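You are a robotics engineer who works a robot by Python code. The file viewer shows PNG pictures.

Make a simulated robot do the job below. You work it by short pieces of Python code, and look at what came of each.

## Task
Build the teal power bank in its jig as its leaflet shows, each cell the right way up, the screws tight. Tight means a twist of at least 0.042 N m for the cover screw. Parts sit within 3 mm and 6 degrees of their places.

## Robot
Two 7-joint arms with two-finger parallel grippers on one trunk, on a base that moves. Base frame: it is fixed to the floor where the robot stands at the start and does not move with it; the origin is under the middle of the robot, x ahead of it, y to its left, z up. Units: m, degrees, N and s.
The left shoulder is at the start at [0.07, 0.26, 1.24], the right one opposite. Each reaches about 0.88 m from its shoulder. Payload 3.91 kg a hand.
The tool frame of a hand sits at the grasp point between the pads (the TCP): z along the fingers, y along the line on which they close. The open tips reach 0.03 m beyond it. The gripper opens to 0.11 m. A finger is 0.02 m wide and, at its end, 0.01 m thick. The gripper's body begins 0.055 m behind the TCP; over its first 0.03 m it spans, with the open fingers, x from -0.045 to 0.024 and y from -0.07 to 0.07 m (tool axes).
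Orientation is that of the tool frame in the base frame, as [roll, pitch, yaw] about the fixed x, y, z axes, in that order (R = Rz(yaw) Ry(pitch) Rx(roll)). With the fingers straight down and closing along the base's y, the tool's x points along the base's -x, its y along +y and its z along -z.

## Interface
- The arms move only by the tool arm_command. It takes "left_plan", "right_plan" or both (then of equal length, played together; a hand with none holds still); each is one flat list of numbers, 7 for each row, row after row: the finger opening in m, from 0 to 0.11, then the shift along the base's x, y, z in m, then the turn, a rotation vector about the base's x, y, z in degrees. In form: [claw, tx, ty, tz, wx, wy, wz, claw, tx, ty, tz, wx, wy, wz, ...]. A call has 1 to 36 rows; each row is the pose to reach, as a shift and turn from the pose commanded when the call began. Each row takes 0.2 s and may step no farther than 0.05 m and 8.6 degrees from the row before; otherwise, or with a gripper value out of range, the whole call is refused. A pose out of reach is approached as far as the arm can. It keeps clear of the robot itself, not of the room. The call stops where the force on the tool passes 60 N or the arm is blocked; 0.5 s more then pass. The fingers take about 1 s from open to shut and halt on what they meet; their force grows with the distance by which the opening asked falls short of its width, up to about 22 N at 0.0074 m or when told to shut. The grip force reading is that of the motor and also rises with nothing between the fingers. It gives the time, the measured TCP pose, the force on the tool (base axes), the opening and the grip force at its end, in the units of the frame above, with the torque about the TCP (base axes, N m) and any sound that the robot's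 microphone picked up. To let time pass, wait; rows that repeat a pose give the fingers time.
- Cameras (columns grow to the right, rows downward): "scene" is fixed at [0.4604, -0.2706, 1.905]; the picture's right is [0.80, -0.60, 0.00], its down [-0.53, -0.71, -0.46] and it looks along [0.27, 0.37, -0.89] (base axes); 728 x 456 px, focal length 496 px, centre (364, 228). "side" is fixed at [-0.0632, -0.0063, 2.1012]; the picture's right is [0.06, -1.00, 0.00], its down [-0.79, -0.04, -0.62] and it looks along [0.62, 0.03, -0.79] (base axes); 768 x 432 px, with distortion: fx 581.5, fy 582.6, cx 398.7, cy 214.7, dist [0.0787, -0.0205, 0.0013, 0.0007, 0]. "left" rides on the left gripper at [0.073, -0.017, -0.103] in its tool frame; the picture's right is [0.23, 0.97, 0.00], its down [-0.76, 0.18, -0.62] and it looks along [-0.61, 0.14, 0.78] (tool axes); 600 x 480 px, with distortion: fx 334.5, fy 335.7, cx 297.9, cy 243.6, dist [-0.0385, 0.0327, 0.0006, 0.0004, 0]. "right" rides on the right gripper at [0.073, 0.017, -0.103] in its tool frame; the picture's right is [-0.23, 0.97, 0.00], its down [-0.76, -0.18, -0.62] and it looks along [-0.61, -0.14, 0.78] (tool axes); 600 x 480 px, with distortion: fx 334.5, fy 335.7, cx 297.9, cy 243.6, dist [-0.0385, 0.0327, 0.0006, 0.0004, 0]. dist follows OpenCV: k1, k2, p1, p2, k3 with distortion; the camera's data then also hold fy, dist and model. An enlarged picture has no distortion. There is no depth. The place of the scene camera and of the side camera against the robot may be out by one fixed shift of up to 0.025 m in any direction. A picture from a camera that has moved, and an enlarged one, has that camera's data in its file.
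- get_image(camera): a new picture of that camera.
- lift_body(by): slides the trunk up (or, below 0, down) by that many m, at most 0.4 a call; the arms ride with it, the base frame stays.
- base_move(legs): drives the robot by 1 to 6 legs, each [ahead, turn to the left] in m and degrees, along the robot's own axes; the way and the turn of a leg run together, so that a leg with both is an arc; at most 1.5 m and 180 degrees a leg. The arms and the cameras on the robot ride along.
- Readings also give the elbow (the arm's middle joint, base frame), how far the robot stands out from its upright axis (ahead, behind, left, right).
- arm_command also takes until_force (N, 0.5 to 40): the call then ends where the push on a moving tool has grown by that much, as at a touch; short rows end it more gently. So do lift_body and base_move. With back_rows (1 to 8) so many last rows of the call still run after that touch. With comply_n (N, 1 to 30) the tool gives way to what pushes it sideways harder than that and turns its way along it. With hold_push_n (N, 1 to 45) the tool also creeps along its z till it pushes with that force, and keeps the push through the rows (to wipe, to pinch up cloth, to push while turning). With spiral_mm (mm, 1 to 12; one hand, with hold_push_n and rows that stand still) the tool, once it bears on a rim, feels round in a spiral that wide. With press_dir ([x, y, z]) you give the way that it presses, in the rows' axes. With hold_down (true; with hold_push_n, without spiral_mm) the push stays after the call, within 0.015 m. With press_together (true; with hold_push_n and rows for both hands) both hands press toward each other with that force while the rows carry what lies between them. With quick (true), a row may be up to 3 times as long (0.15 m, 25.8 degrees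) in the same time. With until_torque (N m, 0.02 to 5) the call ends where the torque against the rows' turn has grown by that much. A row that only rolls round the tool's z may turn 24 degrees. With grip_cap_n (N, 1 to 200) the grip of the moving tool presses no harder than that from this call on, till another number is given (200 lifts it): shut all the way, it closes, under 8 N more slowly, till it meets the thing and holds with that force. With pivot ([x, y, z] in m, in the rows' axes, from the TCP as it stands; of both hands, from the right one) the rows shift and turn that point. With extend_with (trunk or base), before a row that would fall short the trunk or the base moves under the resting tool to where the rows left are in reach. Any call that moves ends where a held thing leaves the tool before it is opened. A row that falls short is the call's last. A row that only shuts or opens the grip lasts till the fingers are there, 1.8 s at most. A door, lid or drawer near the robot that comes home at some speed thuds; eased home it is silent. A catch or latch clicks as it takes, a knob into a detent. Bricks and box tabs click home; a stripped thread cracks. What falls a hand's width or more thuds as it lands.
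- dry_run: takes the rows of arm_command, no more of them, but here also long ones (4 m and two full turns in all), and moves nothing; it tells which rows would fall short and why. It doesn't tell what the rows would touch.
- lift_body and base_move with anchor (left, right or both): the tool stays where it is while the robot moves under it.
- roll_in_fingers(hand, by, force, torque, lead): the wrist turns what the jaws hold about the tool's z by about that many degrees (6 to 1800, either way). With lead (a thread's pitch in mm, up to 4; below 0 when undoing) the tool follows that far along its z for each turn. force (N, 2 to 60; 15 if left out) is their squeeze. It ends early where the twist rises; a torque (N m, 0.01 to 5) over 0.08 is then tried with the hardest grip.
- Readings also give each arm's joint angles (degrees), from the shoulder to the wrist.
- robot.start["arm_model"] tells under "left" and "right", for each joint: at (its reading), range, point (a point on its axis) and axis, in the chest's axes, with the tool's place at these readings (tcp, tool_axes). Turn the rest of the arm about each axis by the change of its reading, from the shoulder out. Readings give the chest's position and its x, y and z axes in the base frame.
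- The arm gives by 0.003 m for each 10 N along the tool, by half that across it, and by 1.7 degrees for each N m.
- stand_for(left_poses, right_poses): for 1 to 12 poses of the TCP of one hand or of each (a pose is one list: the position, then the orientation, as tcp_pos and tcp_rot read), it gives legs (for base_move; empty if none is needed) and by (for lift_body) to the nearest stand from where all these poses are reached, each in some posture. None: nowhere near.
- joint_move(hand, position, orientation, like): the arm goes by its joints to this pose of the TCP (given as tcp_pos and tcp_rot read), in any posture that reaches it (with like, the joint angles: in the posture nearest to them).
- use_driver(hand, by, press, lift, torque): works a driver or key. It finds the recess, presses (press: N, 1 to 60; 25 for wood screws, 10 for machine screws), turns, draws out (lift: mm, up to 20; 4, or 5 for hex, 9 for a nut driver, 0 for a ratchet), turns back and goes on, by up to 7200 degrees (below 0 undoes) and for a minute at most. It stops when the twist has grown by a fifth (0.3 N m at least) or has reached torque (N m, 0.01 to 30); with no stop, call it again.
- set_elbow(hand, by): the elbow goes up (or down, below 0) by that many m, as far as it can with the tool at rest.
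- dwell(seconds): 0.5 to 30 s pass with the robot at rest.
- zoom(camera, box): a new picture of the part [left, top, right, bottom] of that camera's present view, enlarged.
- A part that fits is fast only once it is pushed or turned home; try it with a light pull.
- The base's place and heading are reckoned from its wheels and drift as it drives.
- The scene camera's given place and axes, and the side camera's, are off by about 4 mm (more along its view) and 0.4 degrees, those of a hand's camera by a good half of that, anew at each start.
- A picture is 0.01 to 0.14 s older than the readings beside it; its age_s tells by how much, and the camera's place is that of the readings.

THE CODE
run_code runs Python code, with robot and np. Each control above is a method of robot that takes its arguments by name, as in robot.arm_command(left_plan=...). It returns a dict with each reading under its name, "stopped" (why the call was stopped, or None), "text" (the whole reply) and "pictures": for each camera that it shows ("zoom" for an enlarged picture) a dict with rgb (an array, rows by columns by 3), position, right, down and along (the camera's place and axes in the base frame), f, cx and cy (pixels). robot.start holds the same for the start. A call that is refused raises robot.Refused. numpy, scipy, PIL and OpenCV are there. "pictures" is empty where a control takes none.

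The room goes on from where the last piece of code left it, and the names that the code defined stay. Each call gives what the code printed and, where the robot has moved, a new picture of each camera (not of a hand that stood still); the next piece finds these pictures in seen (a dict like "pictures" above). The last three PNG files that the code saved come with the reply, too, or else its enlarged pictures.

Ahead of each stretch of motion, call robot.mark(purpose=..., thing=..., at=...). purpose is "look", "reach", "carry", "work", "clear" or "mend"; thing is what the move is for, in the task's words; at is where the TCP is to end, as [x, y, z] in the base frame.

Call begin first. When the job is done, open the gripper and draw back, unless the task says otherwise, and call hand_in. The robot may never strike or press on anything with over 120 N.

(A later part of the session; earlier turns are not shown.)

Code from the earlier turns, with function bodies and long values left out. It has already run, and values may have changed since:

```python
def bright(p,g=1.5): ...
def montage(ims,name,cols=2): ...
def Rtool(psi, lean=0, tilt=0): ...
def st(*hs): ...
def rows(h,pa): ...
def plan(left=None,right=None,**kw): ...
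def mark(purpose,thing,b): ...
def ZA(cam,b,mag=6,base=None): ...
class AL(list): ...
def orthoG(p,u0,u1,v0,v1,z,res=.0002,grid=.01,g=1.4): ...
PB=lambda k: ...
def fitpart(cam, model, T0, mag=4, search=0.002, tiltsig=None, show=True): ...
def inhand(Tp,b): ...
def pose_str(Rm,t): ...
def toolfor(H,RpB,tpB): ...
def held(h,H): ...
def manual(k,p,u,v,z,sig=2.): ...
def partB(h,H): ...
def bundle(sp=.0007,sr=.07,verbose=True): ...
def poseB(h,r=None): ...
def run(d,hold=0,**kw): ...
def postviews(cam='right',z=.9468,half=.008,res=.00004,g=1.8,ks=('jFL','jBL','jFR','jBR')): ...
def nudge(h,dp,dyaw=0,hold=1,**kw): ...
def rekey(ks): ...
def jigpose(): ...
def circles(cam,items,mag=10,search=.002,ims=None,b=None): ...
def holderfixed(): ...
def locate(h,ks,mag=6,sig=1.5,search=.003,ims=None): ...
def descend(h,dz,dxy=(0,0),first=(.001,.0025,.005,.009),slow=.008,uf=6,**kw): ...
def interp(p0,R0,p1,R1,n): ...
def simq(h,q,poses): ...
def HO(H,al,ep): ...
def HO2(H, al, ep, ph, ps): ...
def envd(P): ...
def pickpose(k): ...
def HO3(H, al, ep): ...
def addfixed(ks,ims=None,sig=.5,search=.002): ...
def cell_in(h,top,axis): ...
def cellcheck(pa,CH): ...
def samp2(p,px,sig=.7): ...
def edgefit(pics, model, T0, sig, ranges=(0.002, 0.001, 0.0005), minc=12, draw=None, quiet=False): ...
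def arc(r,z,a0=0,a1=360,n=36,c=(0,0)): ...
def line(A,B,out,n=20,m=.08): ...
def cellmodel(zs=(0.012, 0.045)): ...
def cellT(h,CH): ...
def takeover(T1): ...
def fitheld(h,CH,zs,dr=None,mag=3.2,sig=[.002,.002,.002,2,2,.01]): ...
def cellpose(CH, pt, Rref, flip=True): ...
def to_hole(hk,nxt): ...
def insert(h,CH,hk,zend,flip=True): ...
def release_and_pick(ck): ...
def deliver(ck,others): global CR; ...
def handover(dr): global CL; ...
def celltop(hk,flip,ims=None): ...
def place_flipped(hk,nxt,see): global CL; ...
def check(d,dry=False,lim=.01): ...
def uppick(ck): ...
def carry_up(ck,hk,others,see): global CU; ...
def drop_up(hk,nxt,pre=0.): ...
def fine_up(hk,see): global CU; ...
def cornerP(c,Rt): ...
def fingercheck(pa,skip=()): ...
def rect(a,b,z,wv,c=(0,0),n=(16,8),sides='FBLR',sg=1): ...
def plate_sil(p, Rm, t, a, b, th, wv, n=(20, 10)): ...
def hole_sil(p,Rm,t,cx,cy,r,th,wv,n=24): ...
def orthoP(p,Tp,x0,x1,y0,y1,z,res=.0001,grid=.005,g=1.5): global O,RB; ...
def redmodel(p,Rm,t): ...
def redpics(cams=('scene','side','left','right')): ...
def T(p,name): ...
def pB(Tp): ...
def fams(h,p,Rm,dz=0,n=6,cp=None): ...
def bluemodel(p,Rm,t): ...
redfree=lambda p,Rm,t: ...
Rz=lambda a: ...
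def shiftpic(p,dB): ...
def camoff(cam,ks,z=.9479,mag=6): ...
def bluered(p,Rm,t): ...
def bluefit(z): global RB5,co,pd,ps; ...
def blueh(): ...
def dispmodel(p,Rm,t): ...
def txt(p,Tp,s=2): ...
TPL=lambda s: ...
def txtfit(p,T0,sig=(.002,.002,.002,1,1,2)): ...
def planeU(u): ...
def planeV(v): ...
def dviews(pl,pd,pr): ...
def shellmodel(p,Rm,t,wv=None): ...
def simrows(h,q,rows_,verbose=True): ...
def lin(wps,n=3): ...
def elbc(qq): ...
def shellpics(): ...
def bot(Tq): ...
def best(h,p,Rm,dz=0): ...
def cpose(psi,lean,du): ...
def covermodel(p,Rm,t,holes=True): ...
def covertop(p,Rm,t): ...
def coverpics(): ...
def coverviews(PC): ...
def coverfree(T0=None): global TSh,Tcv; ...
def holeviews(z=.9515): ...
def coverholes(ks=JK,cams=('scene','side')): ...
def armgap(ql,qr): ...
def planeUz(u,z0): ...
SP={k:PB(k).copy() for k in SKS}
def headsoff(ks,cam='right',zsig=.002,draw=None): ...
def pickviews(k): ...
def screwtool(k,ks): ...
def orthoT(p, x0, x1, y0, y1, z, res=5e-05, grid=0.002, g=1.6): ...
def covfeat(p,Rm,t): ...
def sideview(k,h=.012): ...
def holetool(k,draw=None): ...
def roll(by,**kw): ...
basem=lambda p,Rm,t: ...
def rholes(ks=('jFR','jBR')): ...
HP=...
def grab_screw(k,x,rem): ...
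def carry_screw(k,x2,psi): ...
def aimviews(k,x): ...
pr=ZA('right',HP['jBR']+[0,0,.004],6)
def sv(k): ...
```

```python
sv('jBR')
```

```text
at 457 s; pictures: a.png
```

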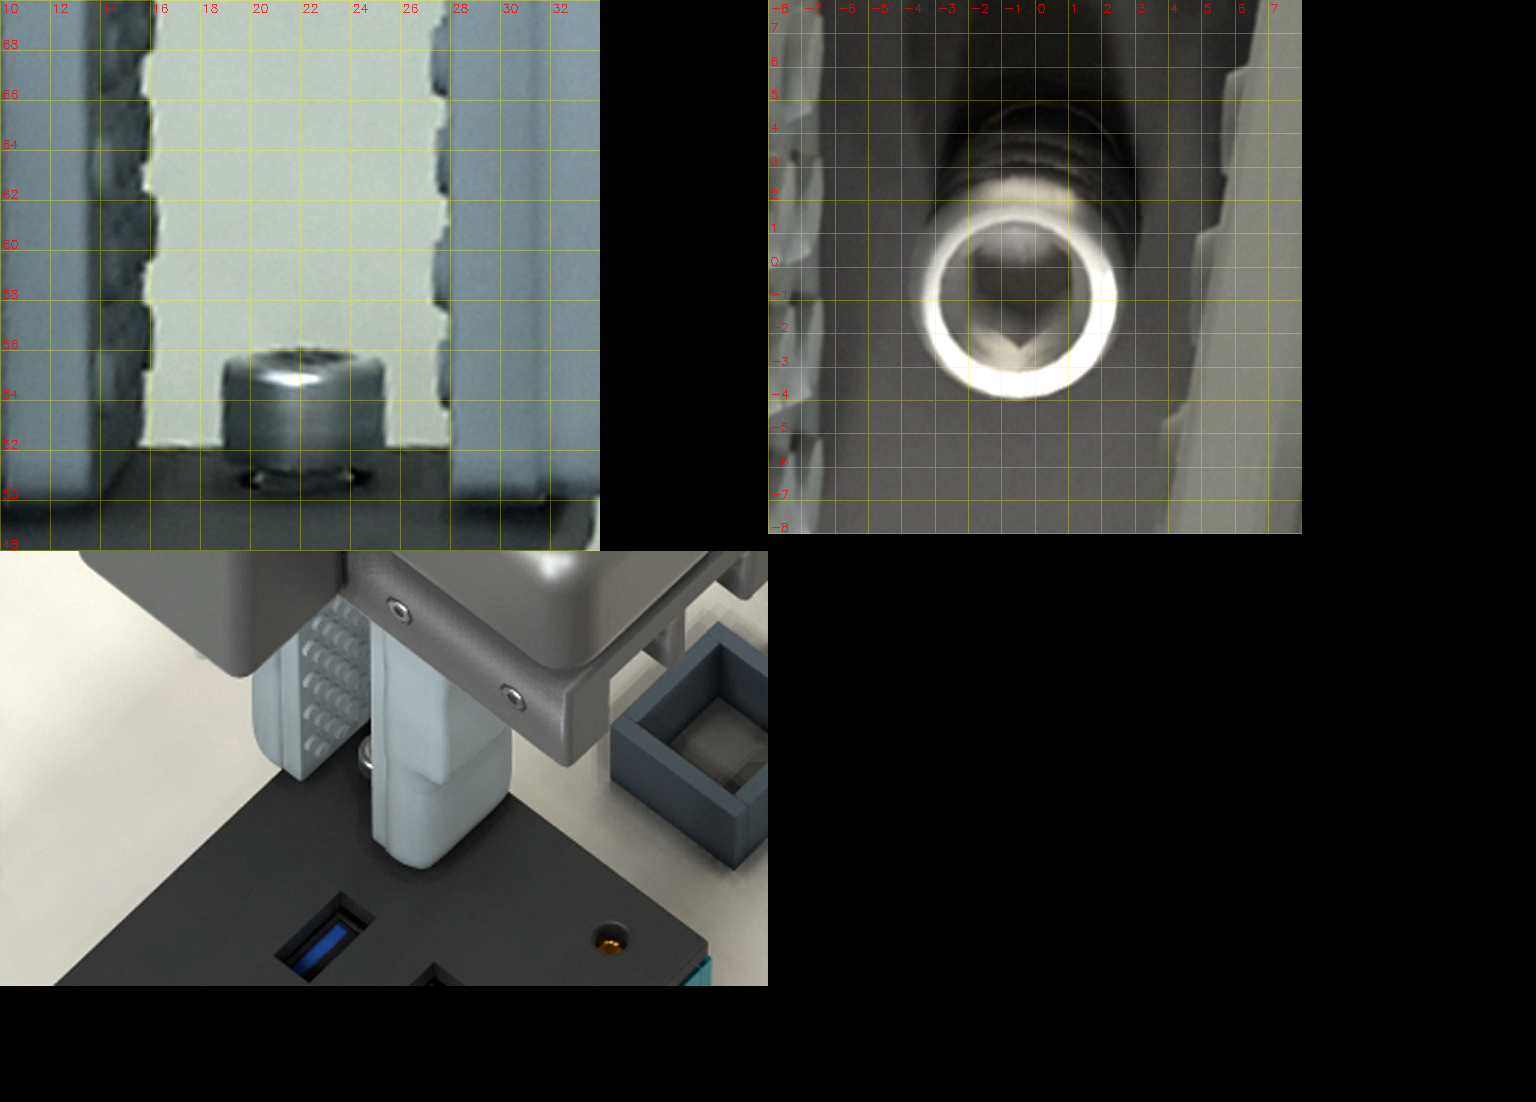

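```python
ims=[bright(ZA('side',HP[k],40),1.8) for k in('jFR','jBL','jFL')]+[bright(ZA('scene',HP[k],40),1.8) for k in('jFR','jBL','jFL')]
montage([im.resize((640,int(640*im.size[1]/im.size[0]))) if hasattr(im,'resize') and not isinstance(im,np.ndarray) else im for im in ims],'a.png',3)
print(type(ims[0]))
```

```text
<class 'numpy.ndarray'>
at 457 s; pictures: none, as the robot has not moved
```

```python
import cv2
def rs(im,w=640): return cv2.resize(np.ascontiguousarray(im),(w,int(w*im.shape[0]/im.shape[1])),interpolation=cv2.INTER_AREA)
montage([rs(im) for im in ims],'a.png',3)
```

```text
at 457 s; pictures: a.png
```

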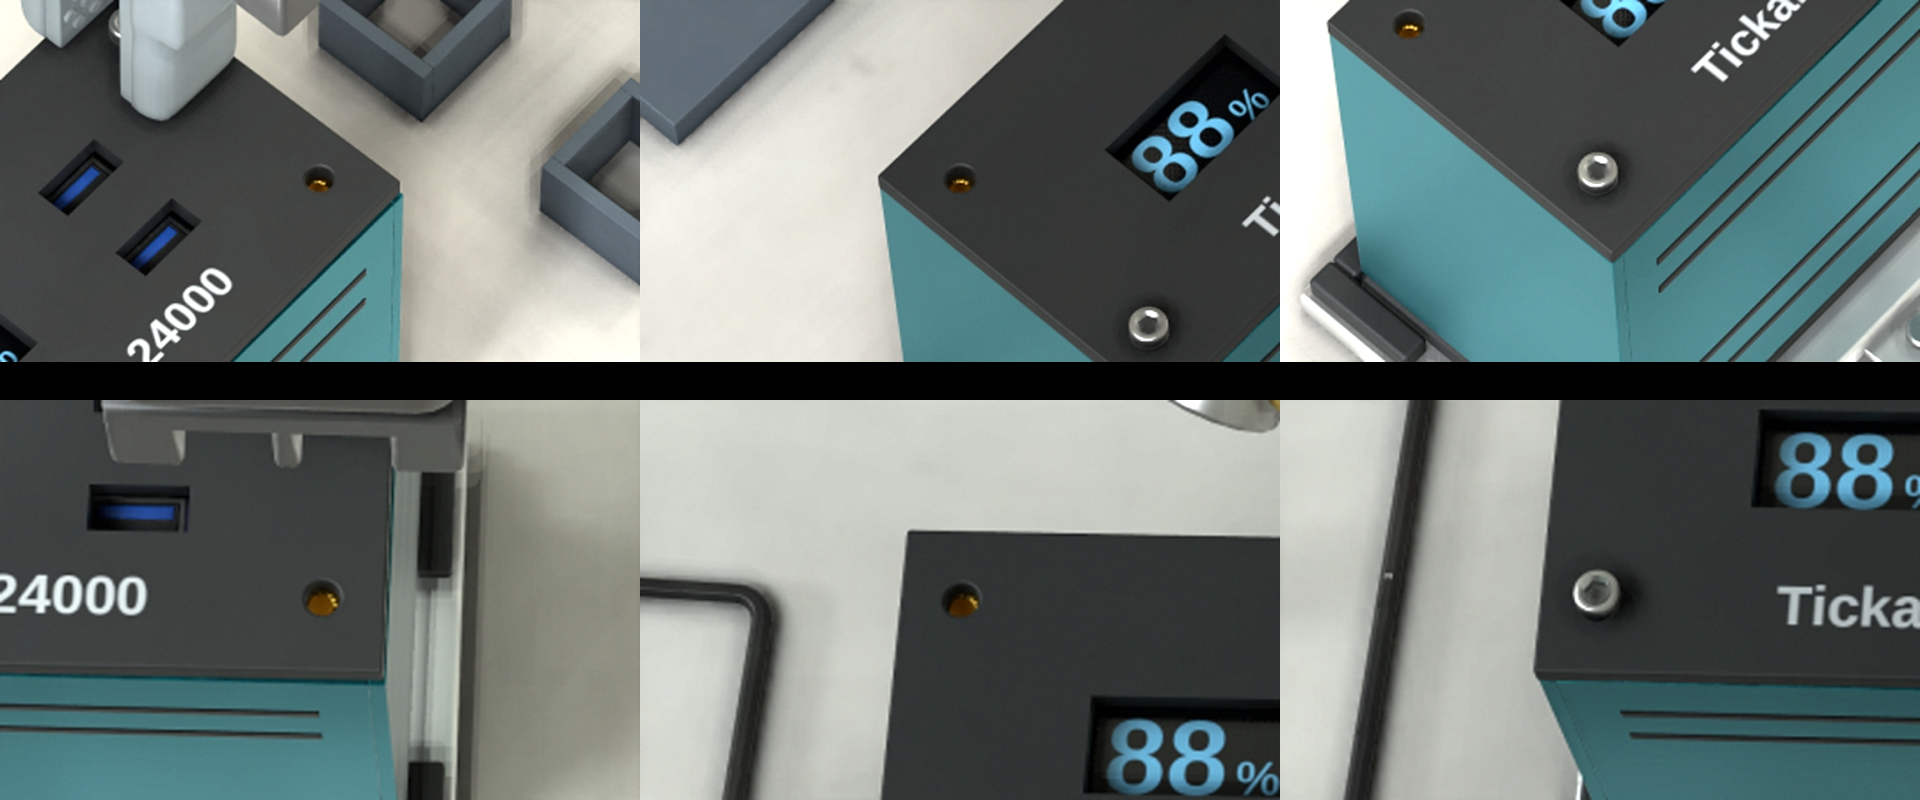

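```python
mark('work','cover screw',HP['jBR']+[0,0,.031])
r=nudge('right',[0.3,0,1.0],hold=0);st('right')
r=roll(800,force=20,torque=.065,lead=.4)
print(r['text'][:600] if False else '')
sv('jBR')
```

```text
right tcp [ 52.8  23.2 982. ] tip [ 52.5  23.4 952. ] psi/lean/tilt [-0.42  0.4   0.4 ] w 0.0125 g 0.0 F [-0.2, -0.6, -0.4] M [-0.03, -0.01, -0.03] 
   q [125.2, 10.5, -99.6, 97.5, -82.0, 33.7, 63.5] clr 0.083 bank:body
   t 457.9 stopped None chest [-0.207 -0.392  1.031]
['time: 500.5', 'fingers rolled: 546.0', 'strokes: 5', 'stopped: the twist at the wrist rose to the torque asked for']
right tcp [ 53.1  22.2 982. ] tip [ 53.1  22.6 952. ] psi/lean/tilt [-46.02   0.6    0.5 ] w 0.0124 g 0.0 F [0.1, -0.5, 0.5] M [-0.02, 0.01, 0.0] 
   q [123.6, 10.6, -97.0, 97.4, -84.7, 32.0, 108.8] clr 0.082 bank:body
   t 500.5 stopped the twist at the wrist rose to the torque asked for chest [-0.206 -0.392  1.031]
at 501 s; pictures: scene, right, side, a.png
```

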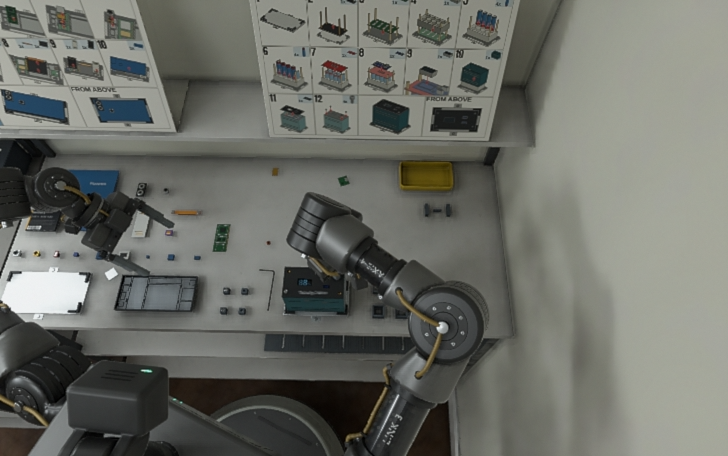

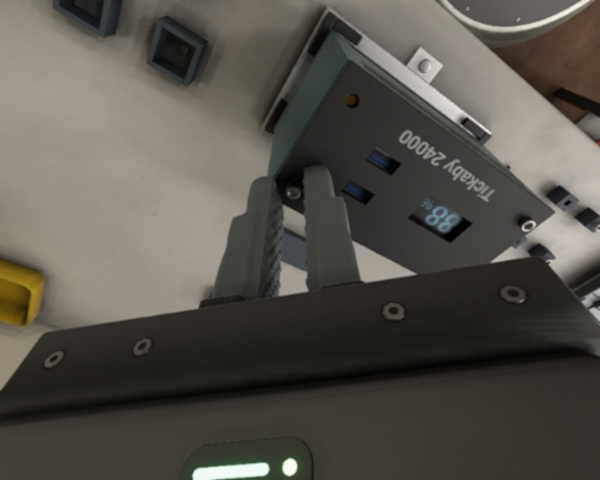

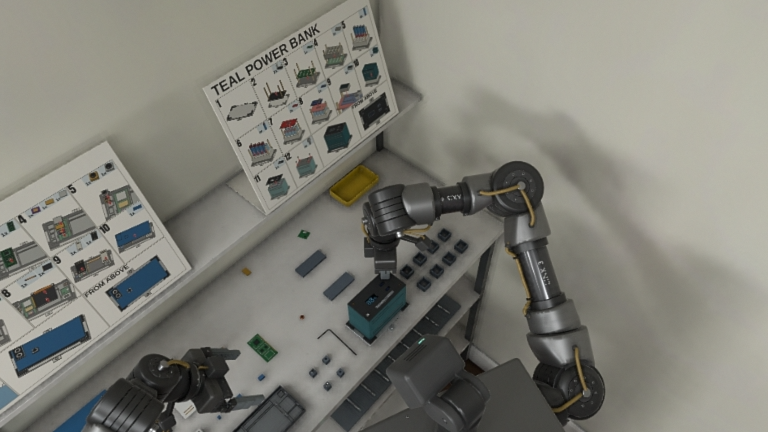

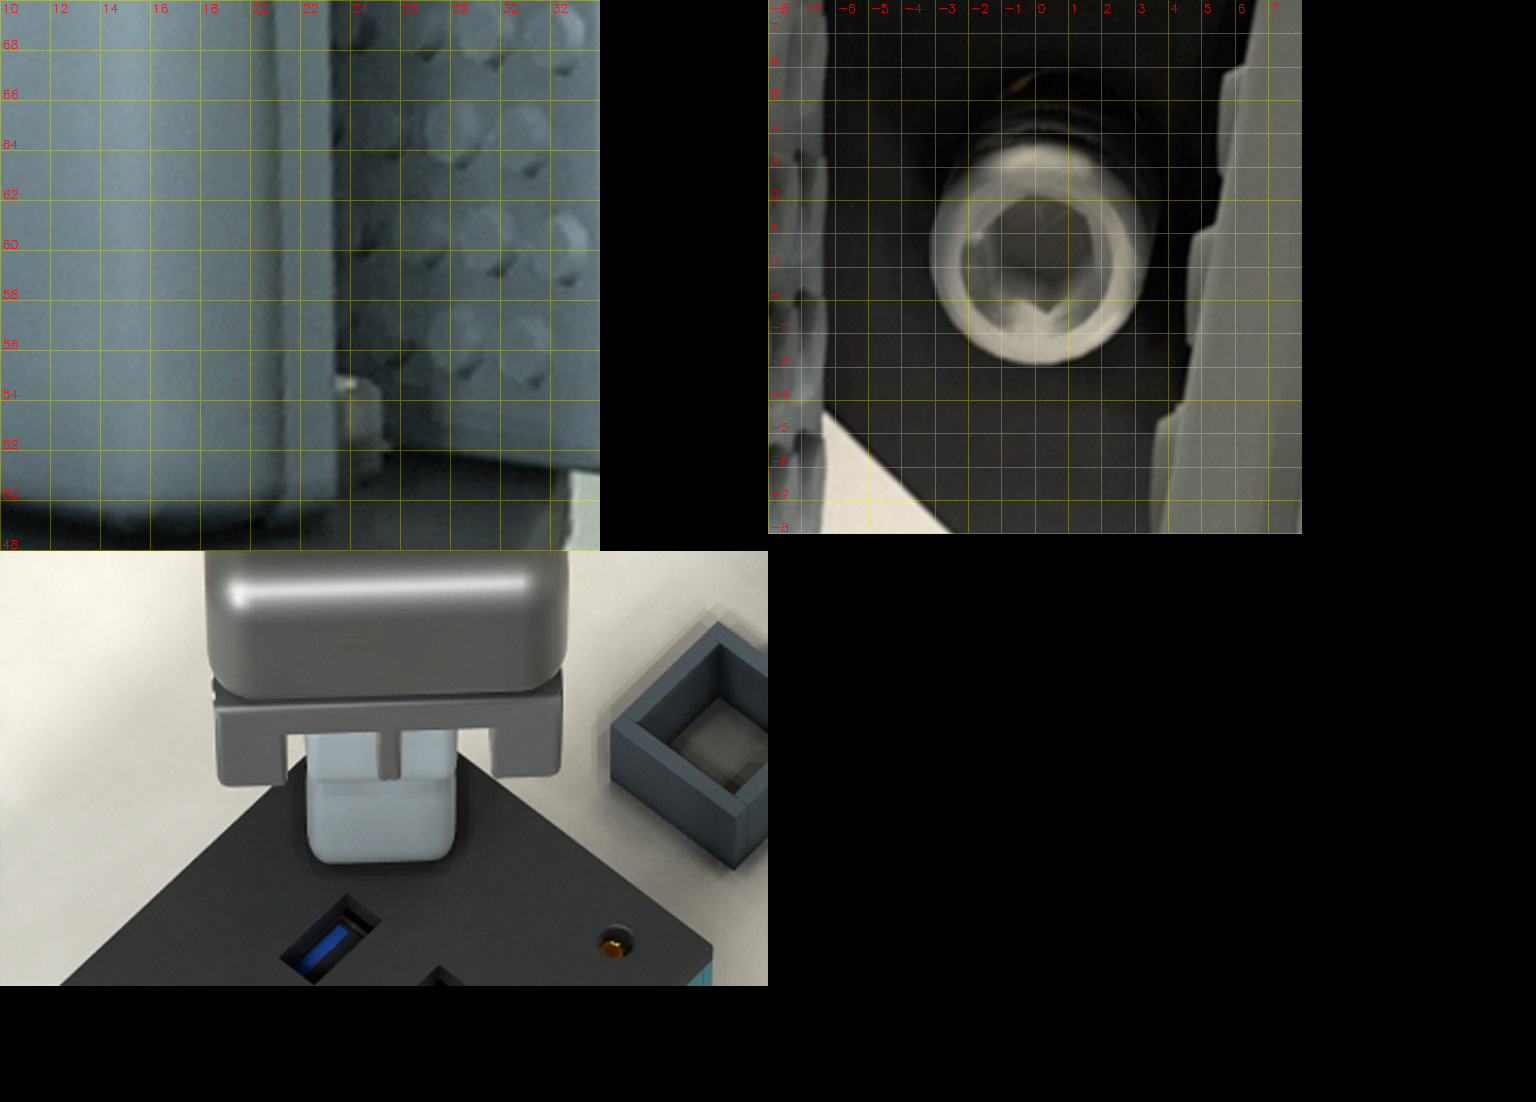

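```python
ims2=[bright(ZA('side',HP[k],40),1.8) for k in('jFR','jBL','jFL')]+[bright(ZA('scene',HP[k],40),1.8) for k in('jFR','jBL','jFL')]
def cr(im,f=.35):
    h,w=im.shape[:2];s=int(h*f/2);return cv2.resize(np.ascontiguousarray(im[h//2-s:h//2+s,w//2-s:w//2+s]),(320,320),interpolation=cv2.INTER_CUBIC)
montage([cr(im) for im in ims]+[cr(im) for im in ims2],'a.png',6)
```

```text
at 501 s; pictures: a.png
```

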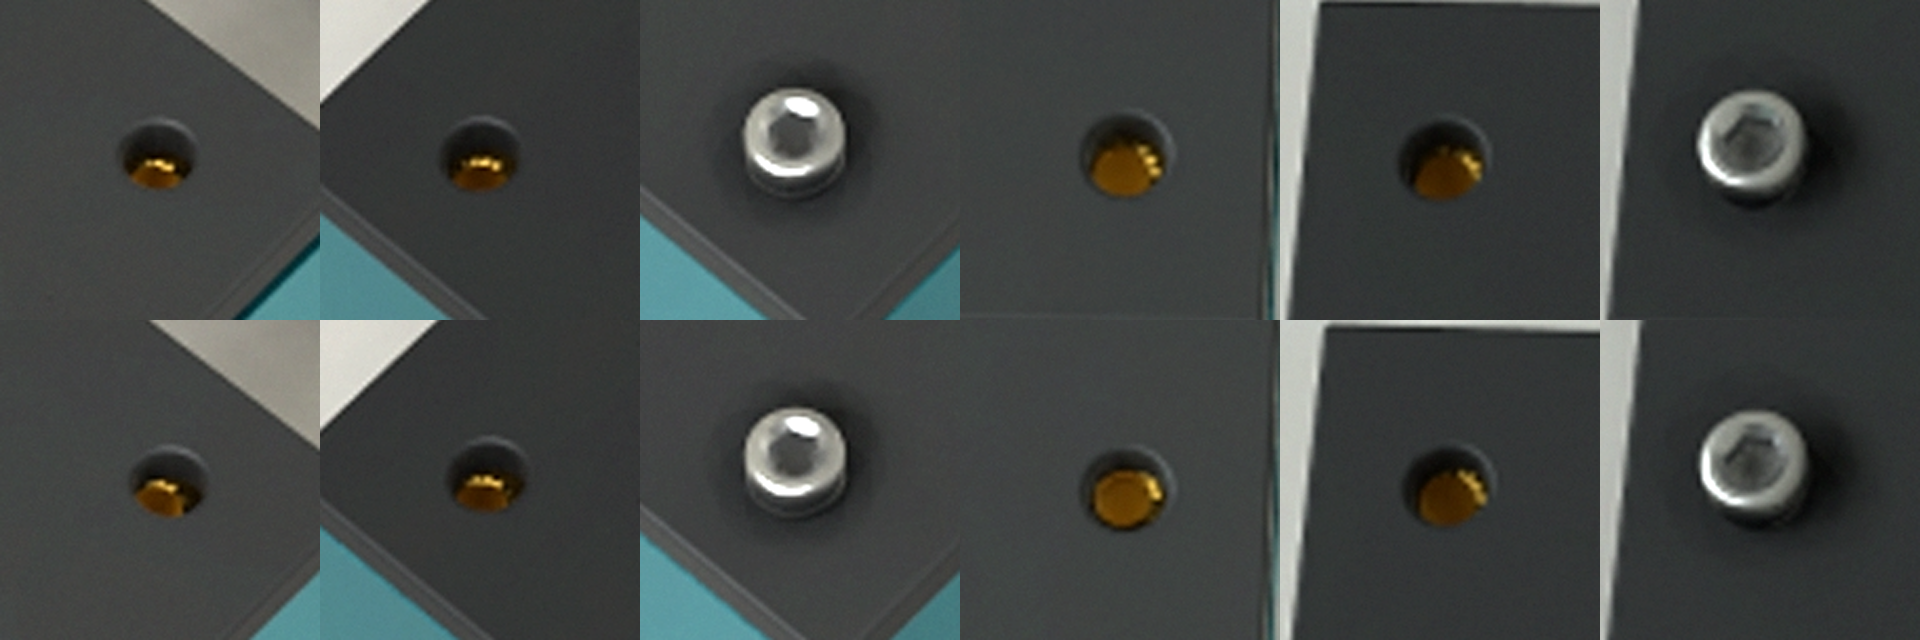

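```python
o=[]
for k in('jFR','jBL'):
    for cam in('scene','side','right'):
        p_=ZA(cam,HP[k],12);c_=np.round(HP[k]*1000)/1000
        for z in(.9515,.9485):
            try:o.append(orthoG(p_,c_[0]-.005,c_[0]+.005,c_[1]-.005,c_[1]+.005,z,.000032,.001,2.6))
            except Exception as e: print(k,cam,e)
montage(o,'a.png',6);coverholes(('jFR','jBL'))
```

```text
{('scene', 'jFR'): [0.57, -0.35], ('scene', 'jBL'): [0.85, 0.41], ('side', 'jFR'): [0.75, -0.35], ('side', 'jBL'): [1.06, 0.49]}
at 501 s; pictures: a.png
```

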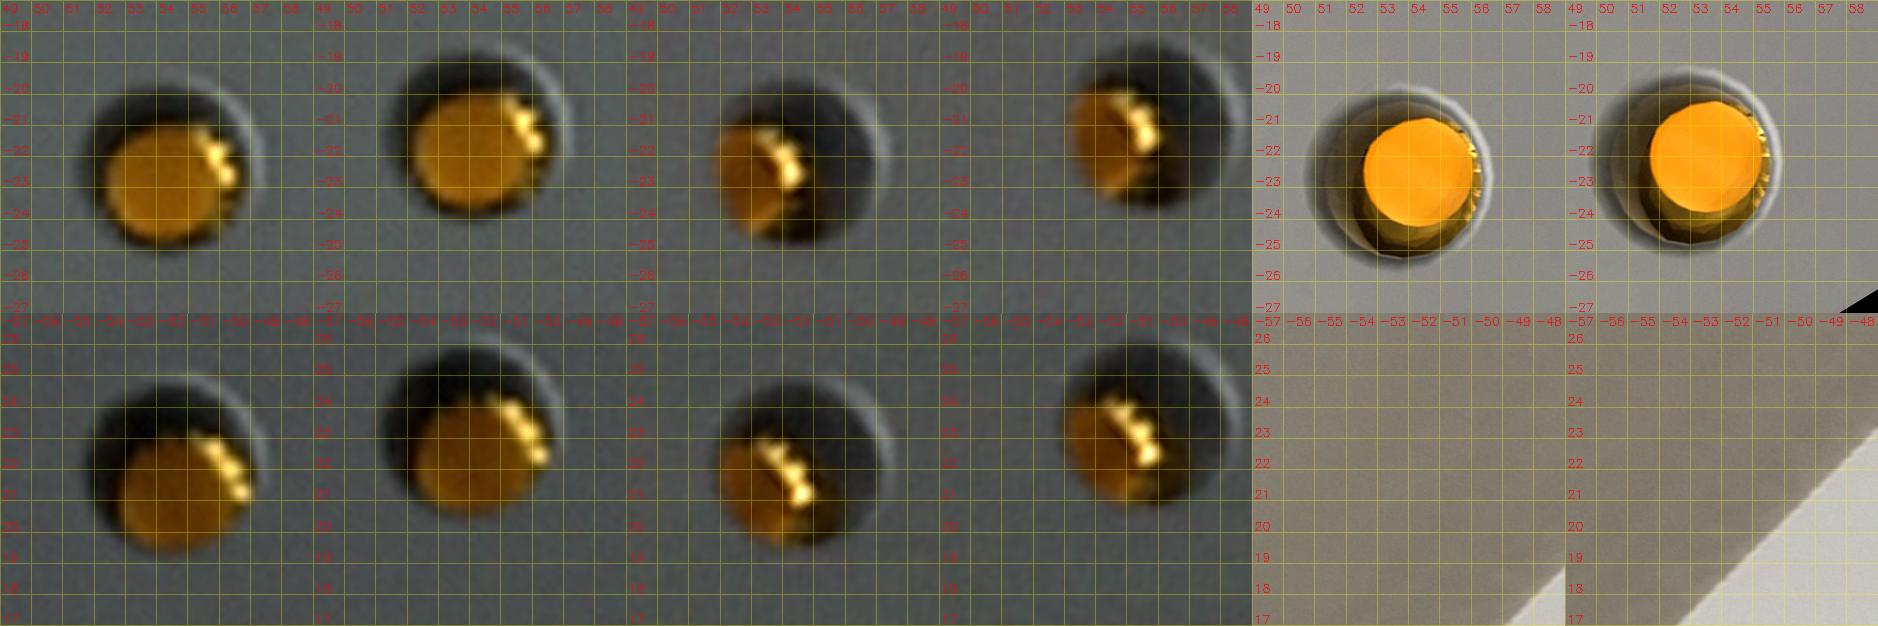

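```python
done=['jFL','jBR']
k='sFL';rem=['sFL','sBL']
hv0=SP[k]+[0,0,.033];RV=Rtool(90,0)
p,Rm=poseB('right')
mark('reach','cover screw',hv0)
d=plan(right=[(p+[0,0,.012],Rm,.0125,.008),(p+[-.015,-.005,.03],Rtool(-38,0),.014,.02),(np.array([-.10,-.01,1.012]),Rtool(50,0),.016,.04),(hv0+[.008,0,.075],RV,.016,.04),(hv0+[0,0,.012],RV,.016,.035),(hv0,RV,.016,.01)])
print(len(d['right']))
check(d,dry=False,lim=.015)
```

```text
26
sim right 26 rows, worst (0.08, 'bank:body', 25) end q [ 130.  -20. -100.  100.  -58.   32.   13.] unreached []
arms (0.107, 'body', 'j6', 25)
at 501 s; pictures: none, as the robot has not moved
```

```python
r=run(d,hold=1);st('right')
x=screwtool(k,rem)
pr=ZA('right',SP[k],6);montage([orthoT(pr,-.010,.010,-.010,.010,x[2],.00004,.001,2)],'a.png',1)
```

```text
right tcp [-175.4  -29.4  981.8] tip [-175.5  -29.4  951.8] psi/lean/tilt [82.68  0.2   0.2 ] w 0.0156 g 0.0 F [0.7, 0.0, 0.3] M [0.05, 0.04, 0.0] 
   q [143.2, -15.0, -104.4, 99.0, -48.2, 45.3, 18.7] clr 0.106 bank:body
   t 505.4 stopped None chest [-0.206 -0.392  1.031]
off [ 0.1   0.89 -0.05] screw in tool [ -7.59 -22.8  114.5 ]
at 505 s; pictures: scene, right, side, a.png
```

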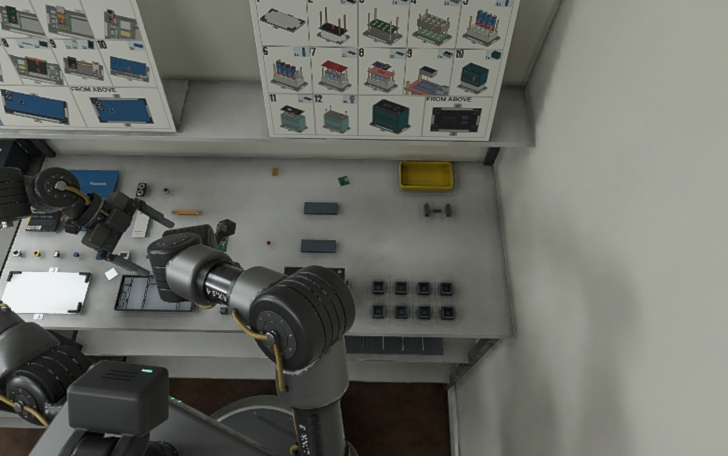

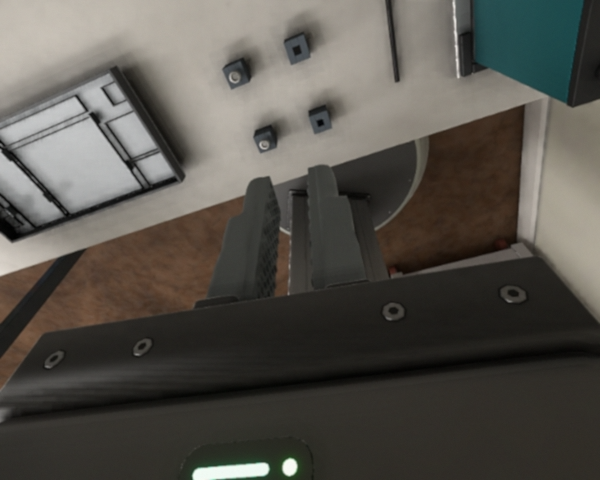

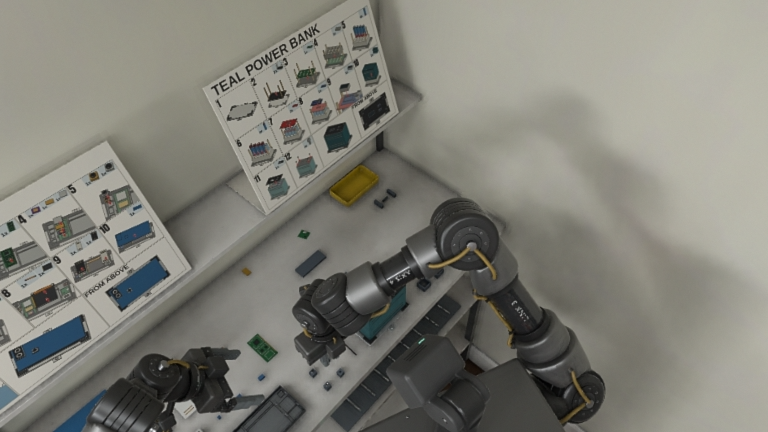

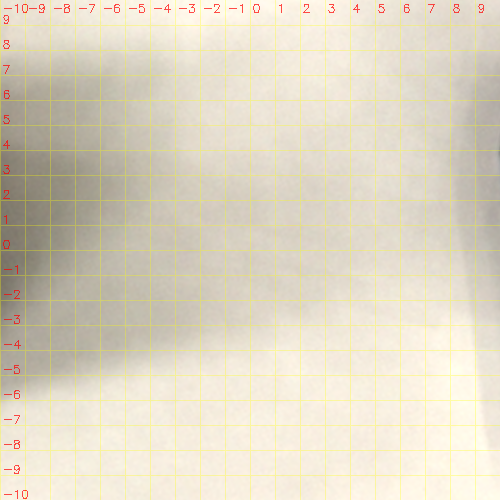

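```python
print(r['text']);print(len(d['right']));print([np.round(x_[0]*1e3,1).tolist() for x_ in d['right']])
```

```text
time: 505.4
left_tcp_pos: [0.3805, 0.3362, 0.998]
left_tcp_rot: [179.9, 40.2, 127.1]
left_ft_force: [-0.1, -0.4, 0.2]
left_moment: [0.02, 0.03, 0.01]
left_width: 0.0994
left_grip_force: 0.1
left_joint angles: [136.5, 76.7, -102.7, 133.7, -60.4, 41.2, 88.6]
left_elbow: [0.041, 0.5263, 1.1079]
right_tcp_pos: [0.4493, 0.1708, 0.9818]
right_tcp_rot: [-179.8, 0.2, 44.7]
right_ft_force: [0.7, 0.0, 0.3]
right_moment: [0.05, 0.04, 0.0]
right_width: 0.0156
right_grip_force: 0.0
right_joint angles: [143.2, -15.0, -104.4, 99.0, -48.2, 45.3, 18.7]
right_elbow: [0.5211, -0.075, 1.3134]
right hand out of reach, approached as far as the arm can: row 22 (row 22: the arm would meet the robot's body; short by 0.017 m and 7.0 degrees)
right joints allow a turn about the tool's z of: [160.0, 0.0]
trunk travel left (down, up): [-0.541, 0.399]
robot x, y, heading: [0.1996, -0.0956, 28.2]
stands out: [0.444, 0.284, 0.692, 0.33]
chest position: [0.202, -0.0956, 1.0307]
chest axes: [[0.8795, 0.476, -0.0002], [-0.476, 0.8795, 0.0001], [0.0002, 0.0001, 1.0]]
26
[[53.1, 22.2, 985.9], [53.1, 22.2, 993.7], [41.4, 18.3, 1008.1], [30.2, 15.6, 1012.0], [19.5, 13.5, 1012.0], [8.8, 11.4, 1012.0], [-1.9, 9.3, 1012.0], [-12.6, 7.2, 1012.0], [-23.3, 5.1, 1012.0], [-34.1, 3.0, 1012.0], [-44.8, 0.9, 1012.0], [-55.5, -1.2, 1012.0], [-66.2, -3.4, 1012.0], [-76.9, -5.5, 1012.0], [-87.6, -7.6, 1012.0], [-98.4, -9.7, 1012.0], [-113.2, -13.6, 1006.7], [-128.8, -17.9, 1000.5], [-144.5, -22.2, 994.2], [-160.1, -26.5, 988.0], [-175.7, -30.8, 981.7], [-191.3, -35.1, 975.5], [-195.7, -35.1, 941.9], [-199.4, -35.1, 911.2], [-199.4, -35.1, 903.9], [-199.4, -35.1, 900.4]]
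at 505 s; pictures: none, as the robot has not moved
```

```python
def dr(d):
    r=robot.dry_run(**{h+'_plan':rows(h,d[h]) for h in d});return r['text']
for kk in('sFL','sBL'):
  for psi in(90,70,50,30,110):
    hv=SP[kk]+[0,0,.027];Rv=Rtool(psi,0)
    d_=plan(right=[(hv+[.008,0,.055],Rv,.016,.04),(hv+[0,0,.012],Rv,.016,.035),(hv,Rv,.016,.01)])
    print(kk,psi,len(d_['right']),dr(d_)[:500].replace('\n',' | '))
```

```text
sFL 90 5 every row is in reach
sFL 70 6 every row is in reach
sFL 50 9 every row is in reach
sFL 30 12 every row is in reach
sFL 110 8 every row is in reach
sBL 90 6 right hand would fall short: row 2, 3 (row 2: the arm would meet the robot's body; short by 0.01 m and 1.0 degrees; the last pose is in reach with the trunk moved by 0.05 m; with extend_with the robot looks for a place from which the rows are in reach)
sBL 70 6 right hand would fall short: row 3 (row 3: the arm would meet the robot's body; short by 0.019 m and 2.0 degrees; another posture of the arm reaches the last pose; with extend_with the robot looks for a place from which the rows are in reach)
sBL 50 9 every row is in reach
sBL 30 12 right hand would fall short: row 9 (row 9: the arm would meet the robot's body; short by 0.016 m and 3.0 degrees; the last pose is in reach with the trunk moved by 0.05 m; with extend_with the robot looks for a place from which the rows are in reach)
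sBL 110 8 right hand would fall short: row 5 (row 5: the arm would meet the robot's body; short by 0.021 m and 4.0 degrees; the last pose is in reach with the trunk moved by 0.05 m; with extend_with the robot looks for a place from which the rows are in reach)
at 505 s; pictures: scene, side
```

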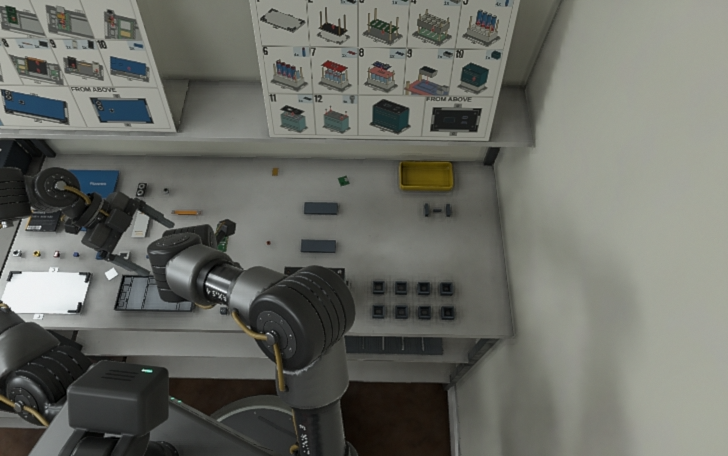

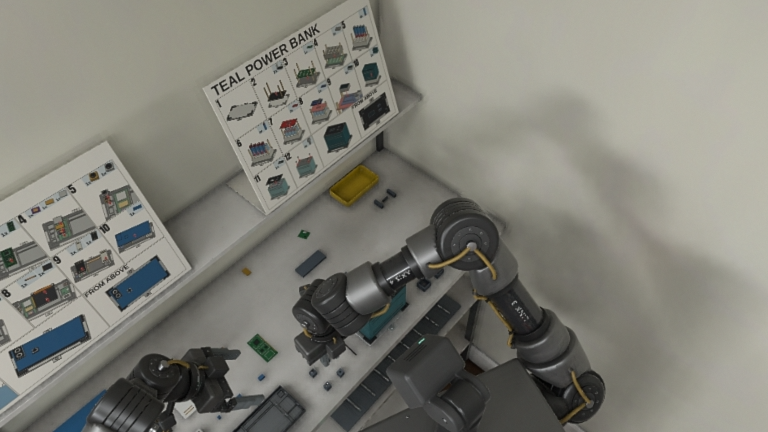

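```python
mark('reach','cover screw',hv0)
d=plan(right=[(hv0+[.008,0,.049],RV,.016,.035),(hv0+[0,0,.012],RV,.016,.03),(hv0,RV,.016,.01)])
t_=dr(d);print(t_);assert 'every row' in t_
check(d,dry=False,lim=.015)
r=run(d,hold=1);st('right');print([l for l in r['text'].split('\n') if 'reach' in l])
x=screwtool(k,rem)
pr=ZA('right',SP[k],6);montage([orthoT(pr,-.010,.010,-.010,.010,x[2],.00004,.001,2)],'a.png',1)
```

```text
every row is in reach
sim right 6 rows, worst (0.08, 'bank:body', 5) end q [ 137.  -21. -107.  101.  -45.   35.   17.] unreached []
arms (0.107, 'body', 'j6', 5)
right tcp [-199.9  -36.6  900.4] tip [-199.9  -36.6  870.4] psi/lean/tilt [90.28  0.   -0.1 ] w 0.0156 g 0.2 F [0.6, 0.1, -0.1] M [0.0, 0.01, -0.01] 
   q [123.0, -20.2, -93.6, 98.7, -69.3, 28.0, 9.1] clr 0.081 bank:body
   t 507.3 stopped None chest [-0.207 -0.391  1.031]
[]
off [-0.03 -1.78  0.2 ] screw in tool [ 0.74  0.79 32.66]
at 507 s; pictures: scene, right, side, a.png
```

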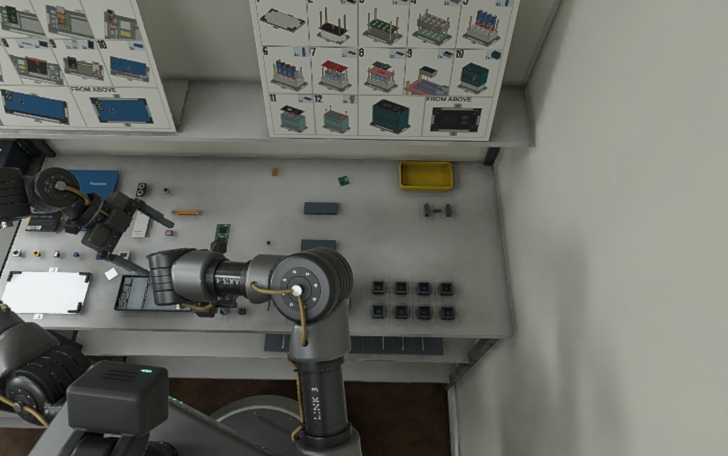

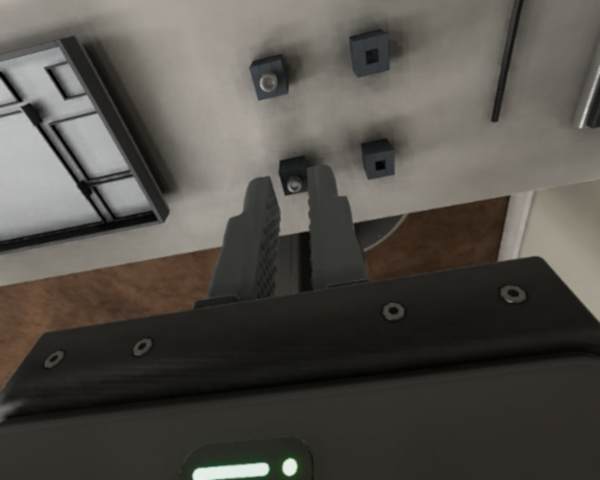

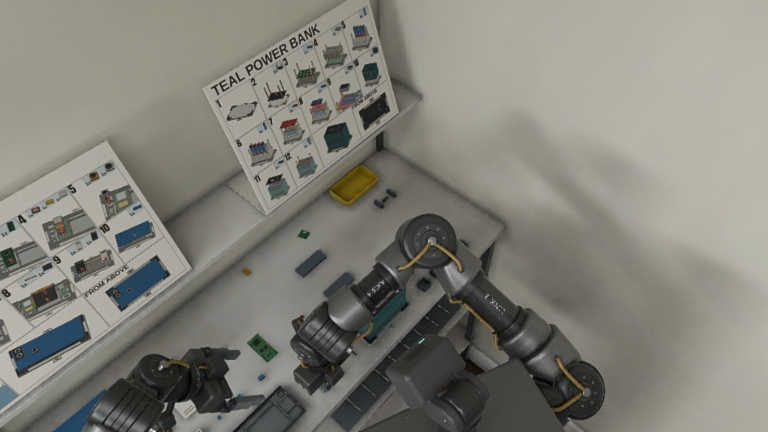

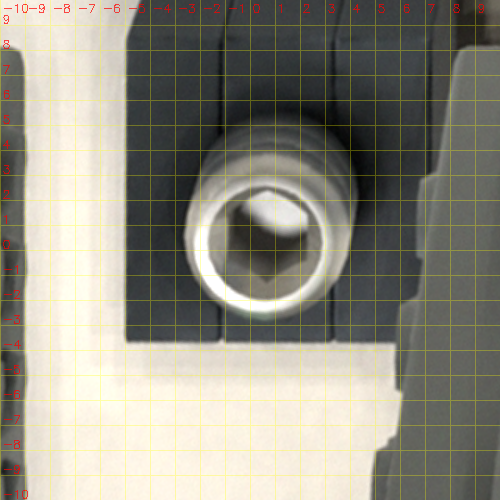

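```python
x2=grab_screw(k,x,rem)
def carry_plan(k,x2,psi,off=(0,0)):
    Rt=Rtool(psi,0);p,Rm=poseB('right');tg=HP[k]+[off[0]*1e-3,off[1]*1e-3,x2[2]+.0117+.004]-Rt@[x2[0],0,0]
    f=lambda a:Rtool(90+(psi-90)*a,0)
    d=plan(right=[(p+[0,0,.012],Rm,0.,.006),(p+[.015,0,.06],f(.1),0.,.03),(np.array([-.10,(p[1]+tg[1])/2,1.012]),f(.4),0.,.035),(tg+[-.008,0,.018],Rt,0.,.04),(tg+[0,0,.008],Rt,0.,.015),(tg,Rt,0.,.006)])
    return d,tg
d,tg=carry_plan('jFR',x2,180);print(dr(d));check(d,dry=False,lim=.015)
pr=ZA('right',SP[k],6);montage([orthoT(pr,-.010,.010,-.010,.010,x2[2],.00004,.001,2)],'a.png',1)
```

```text
off [ 0.79  0.9  -0.65] screw in tool [-0.4  -0.71 26.9 ]
right tcp [-198.6  -34.4  893.9] tip [-198.6  -34.5  863.9] psi/lean/tilt [90.28  0.1  -0.1 ] w 0.0051 g 22.2 F [-1.0, 0.3, -0.5] M [0.04, -0.02, 0.0] 
   q [122.3, -20.2, -94.1, 98.7, -69.1, 27.3, 9.1] clr 0.079 bank:body
   t 509.9 stopped None chest [-0.207 -0.392  1.031]
every row is in reach
sim right 19 rows, worst (0.078, 'bank:body', 0) end q [ 138.   13. -112.  110.  -64.   40. -106.] unreached []
arms (0.106, 'body', 'j6', 0)
at 510 s; pictures: scene, right, side, a.png
```

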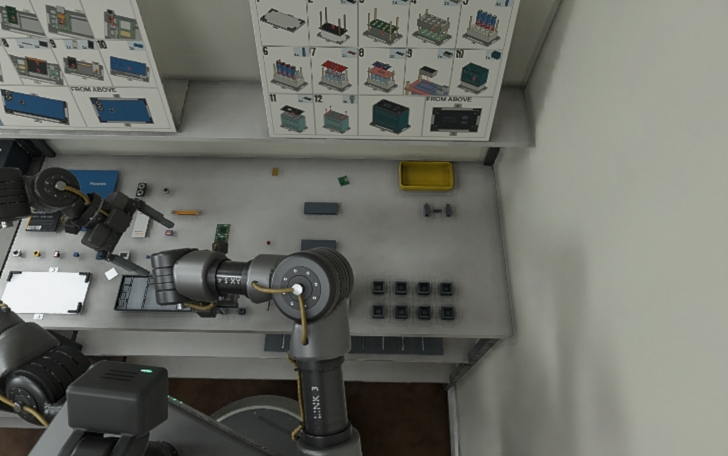

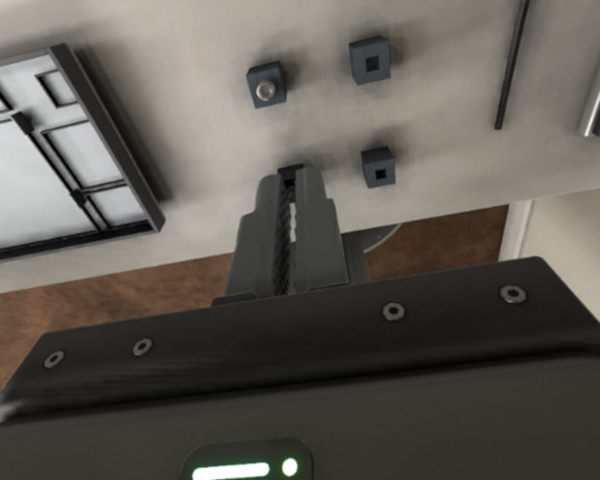

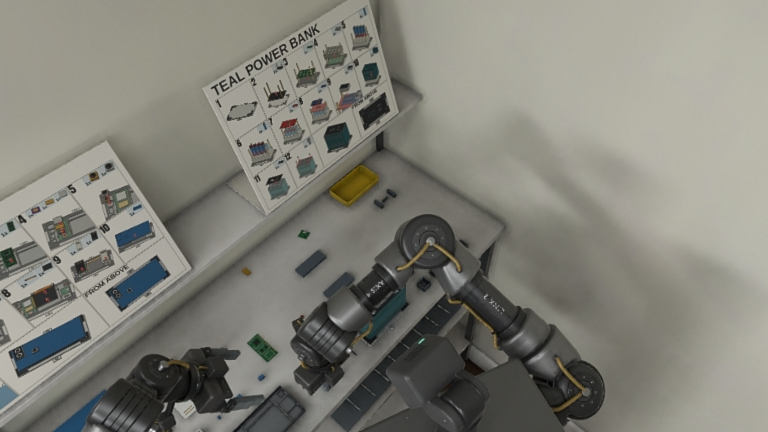

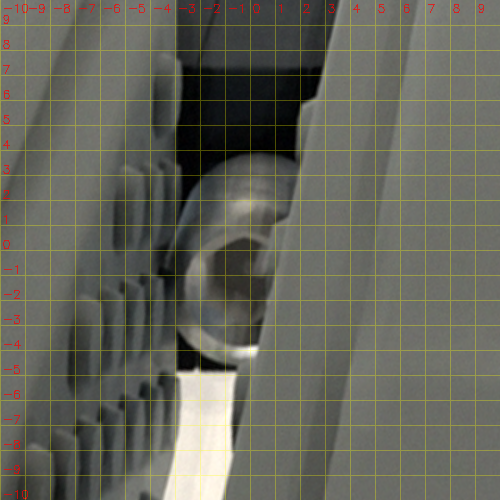

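```python
mark('carry','cover screw',tg-[0,0,.008])
r=run(d,hold=1);st('right');print([l for l in r['text'].split('\n') if 'reach' in l])
x=holetool('jFR');montage(aimviews('jFR',x),'a.png',3)
```

```text
right tcp [ 53.4 -22.3 994. ] tip [ 53.2 -22.2 964. ] psi/lean/tilt [-179.82   -0.3    -0.2 ] w 0.0051 g 21.4 F [-0.3, 0.6, 0.0] M [-0.01, 0.03, 0.03] 
   q [138.0, 12.9, -112.0, 110.2, -63.1, 40.1, -105.7] clr 0.095 bank:body
   t 514.1 stopped None chest [-0.206 -0.391  1.032]
[]
cover [  0.74   0.11 951.75] rpy [-0.05  0.15 -0.11] hole in tool [-0.57  0.16 42.37]
at 514 s; pictures: scene, right, side, a.png
```

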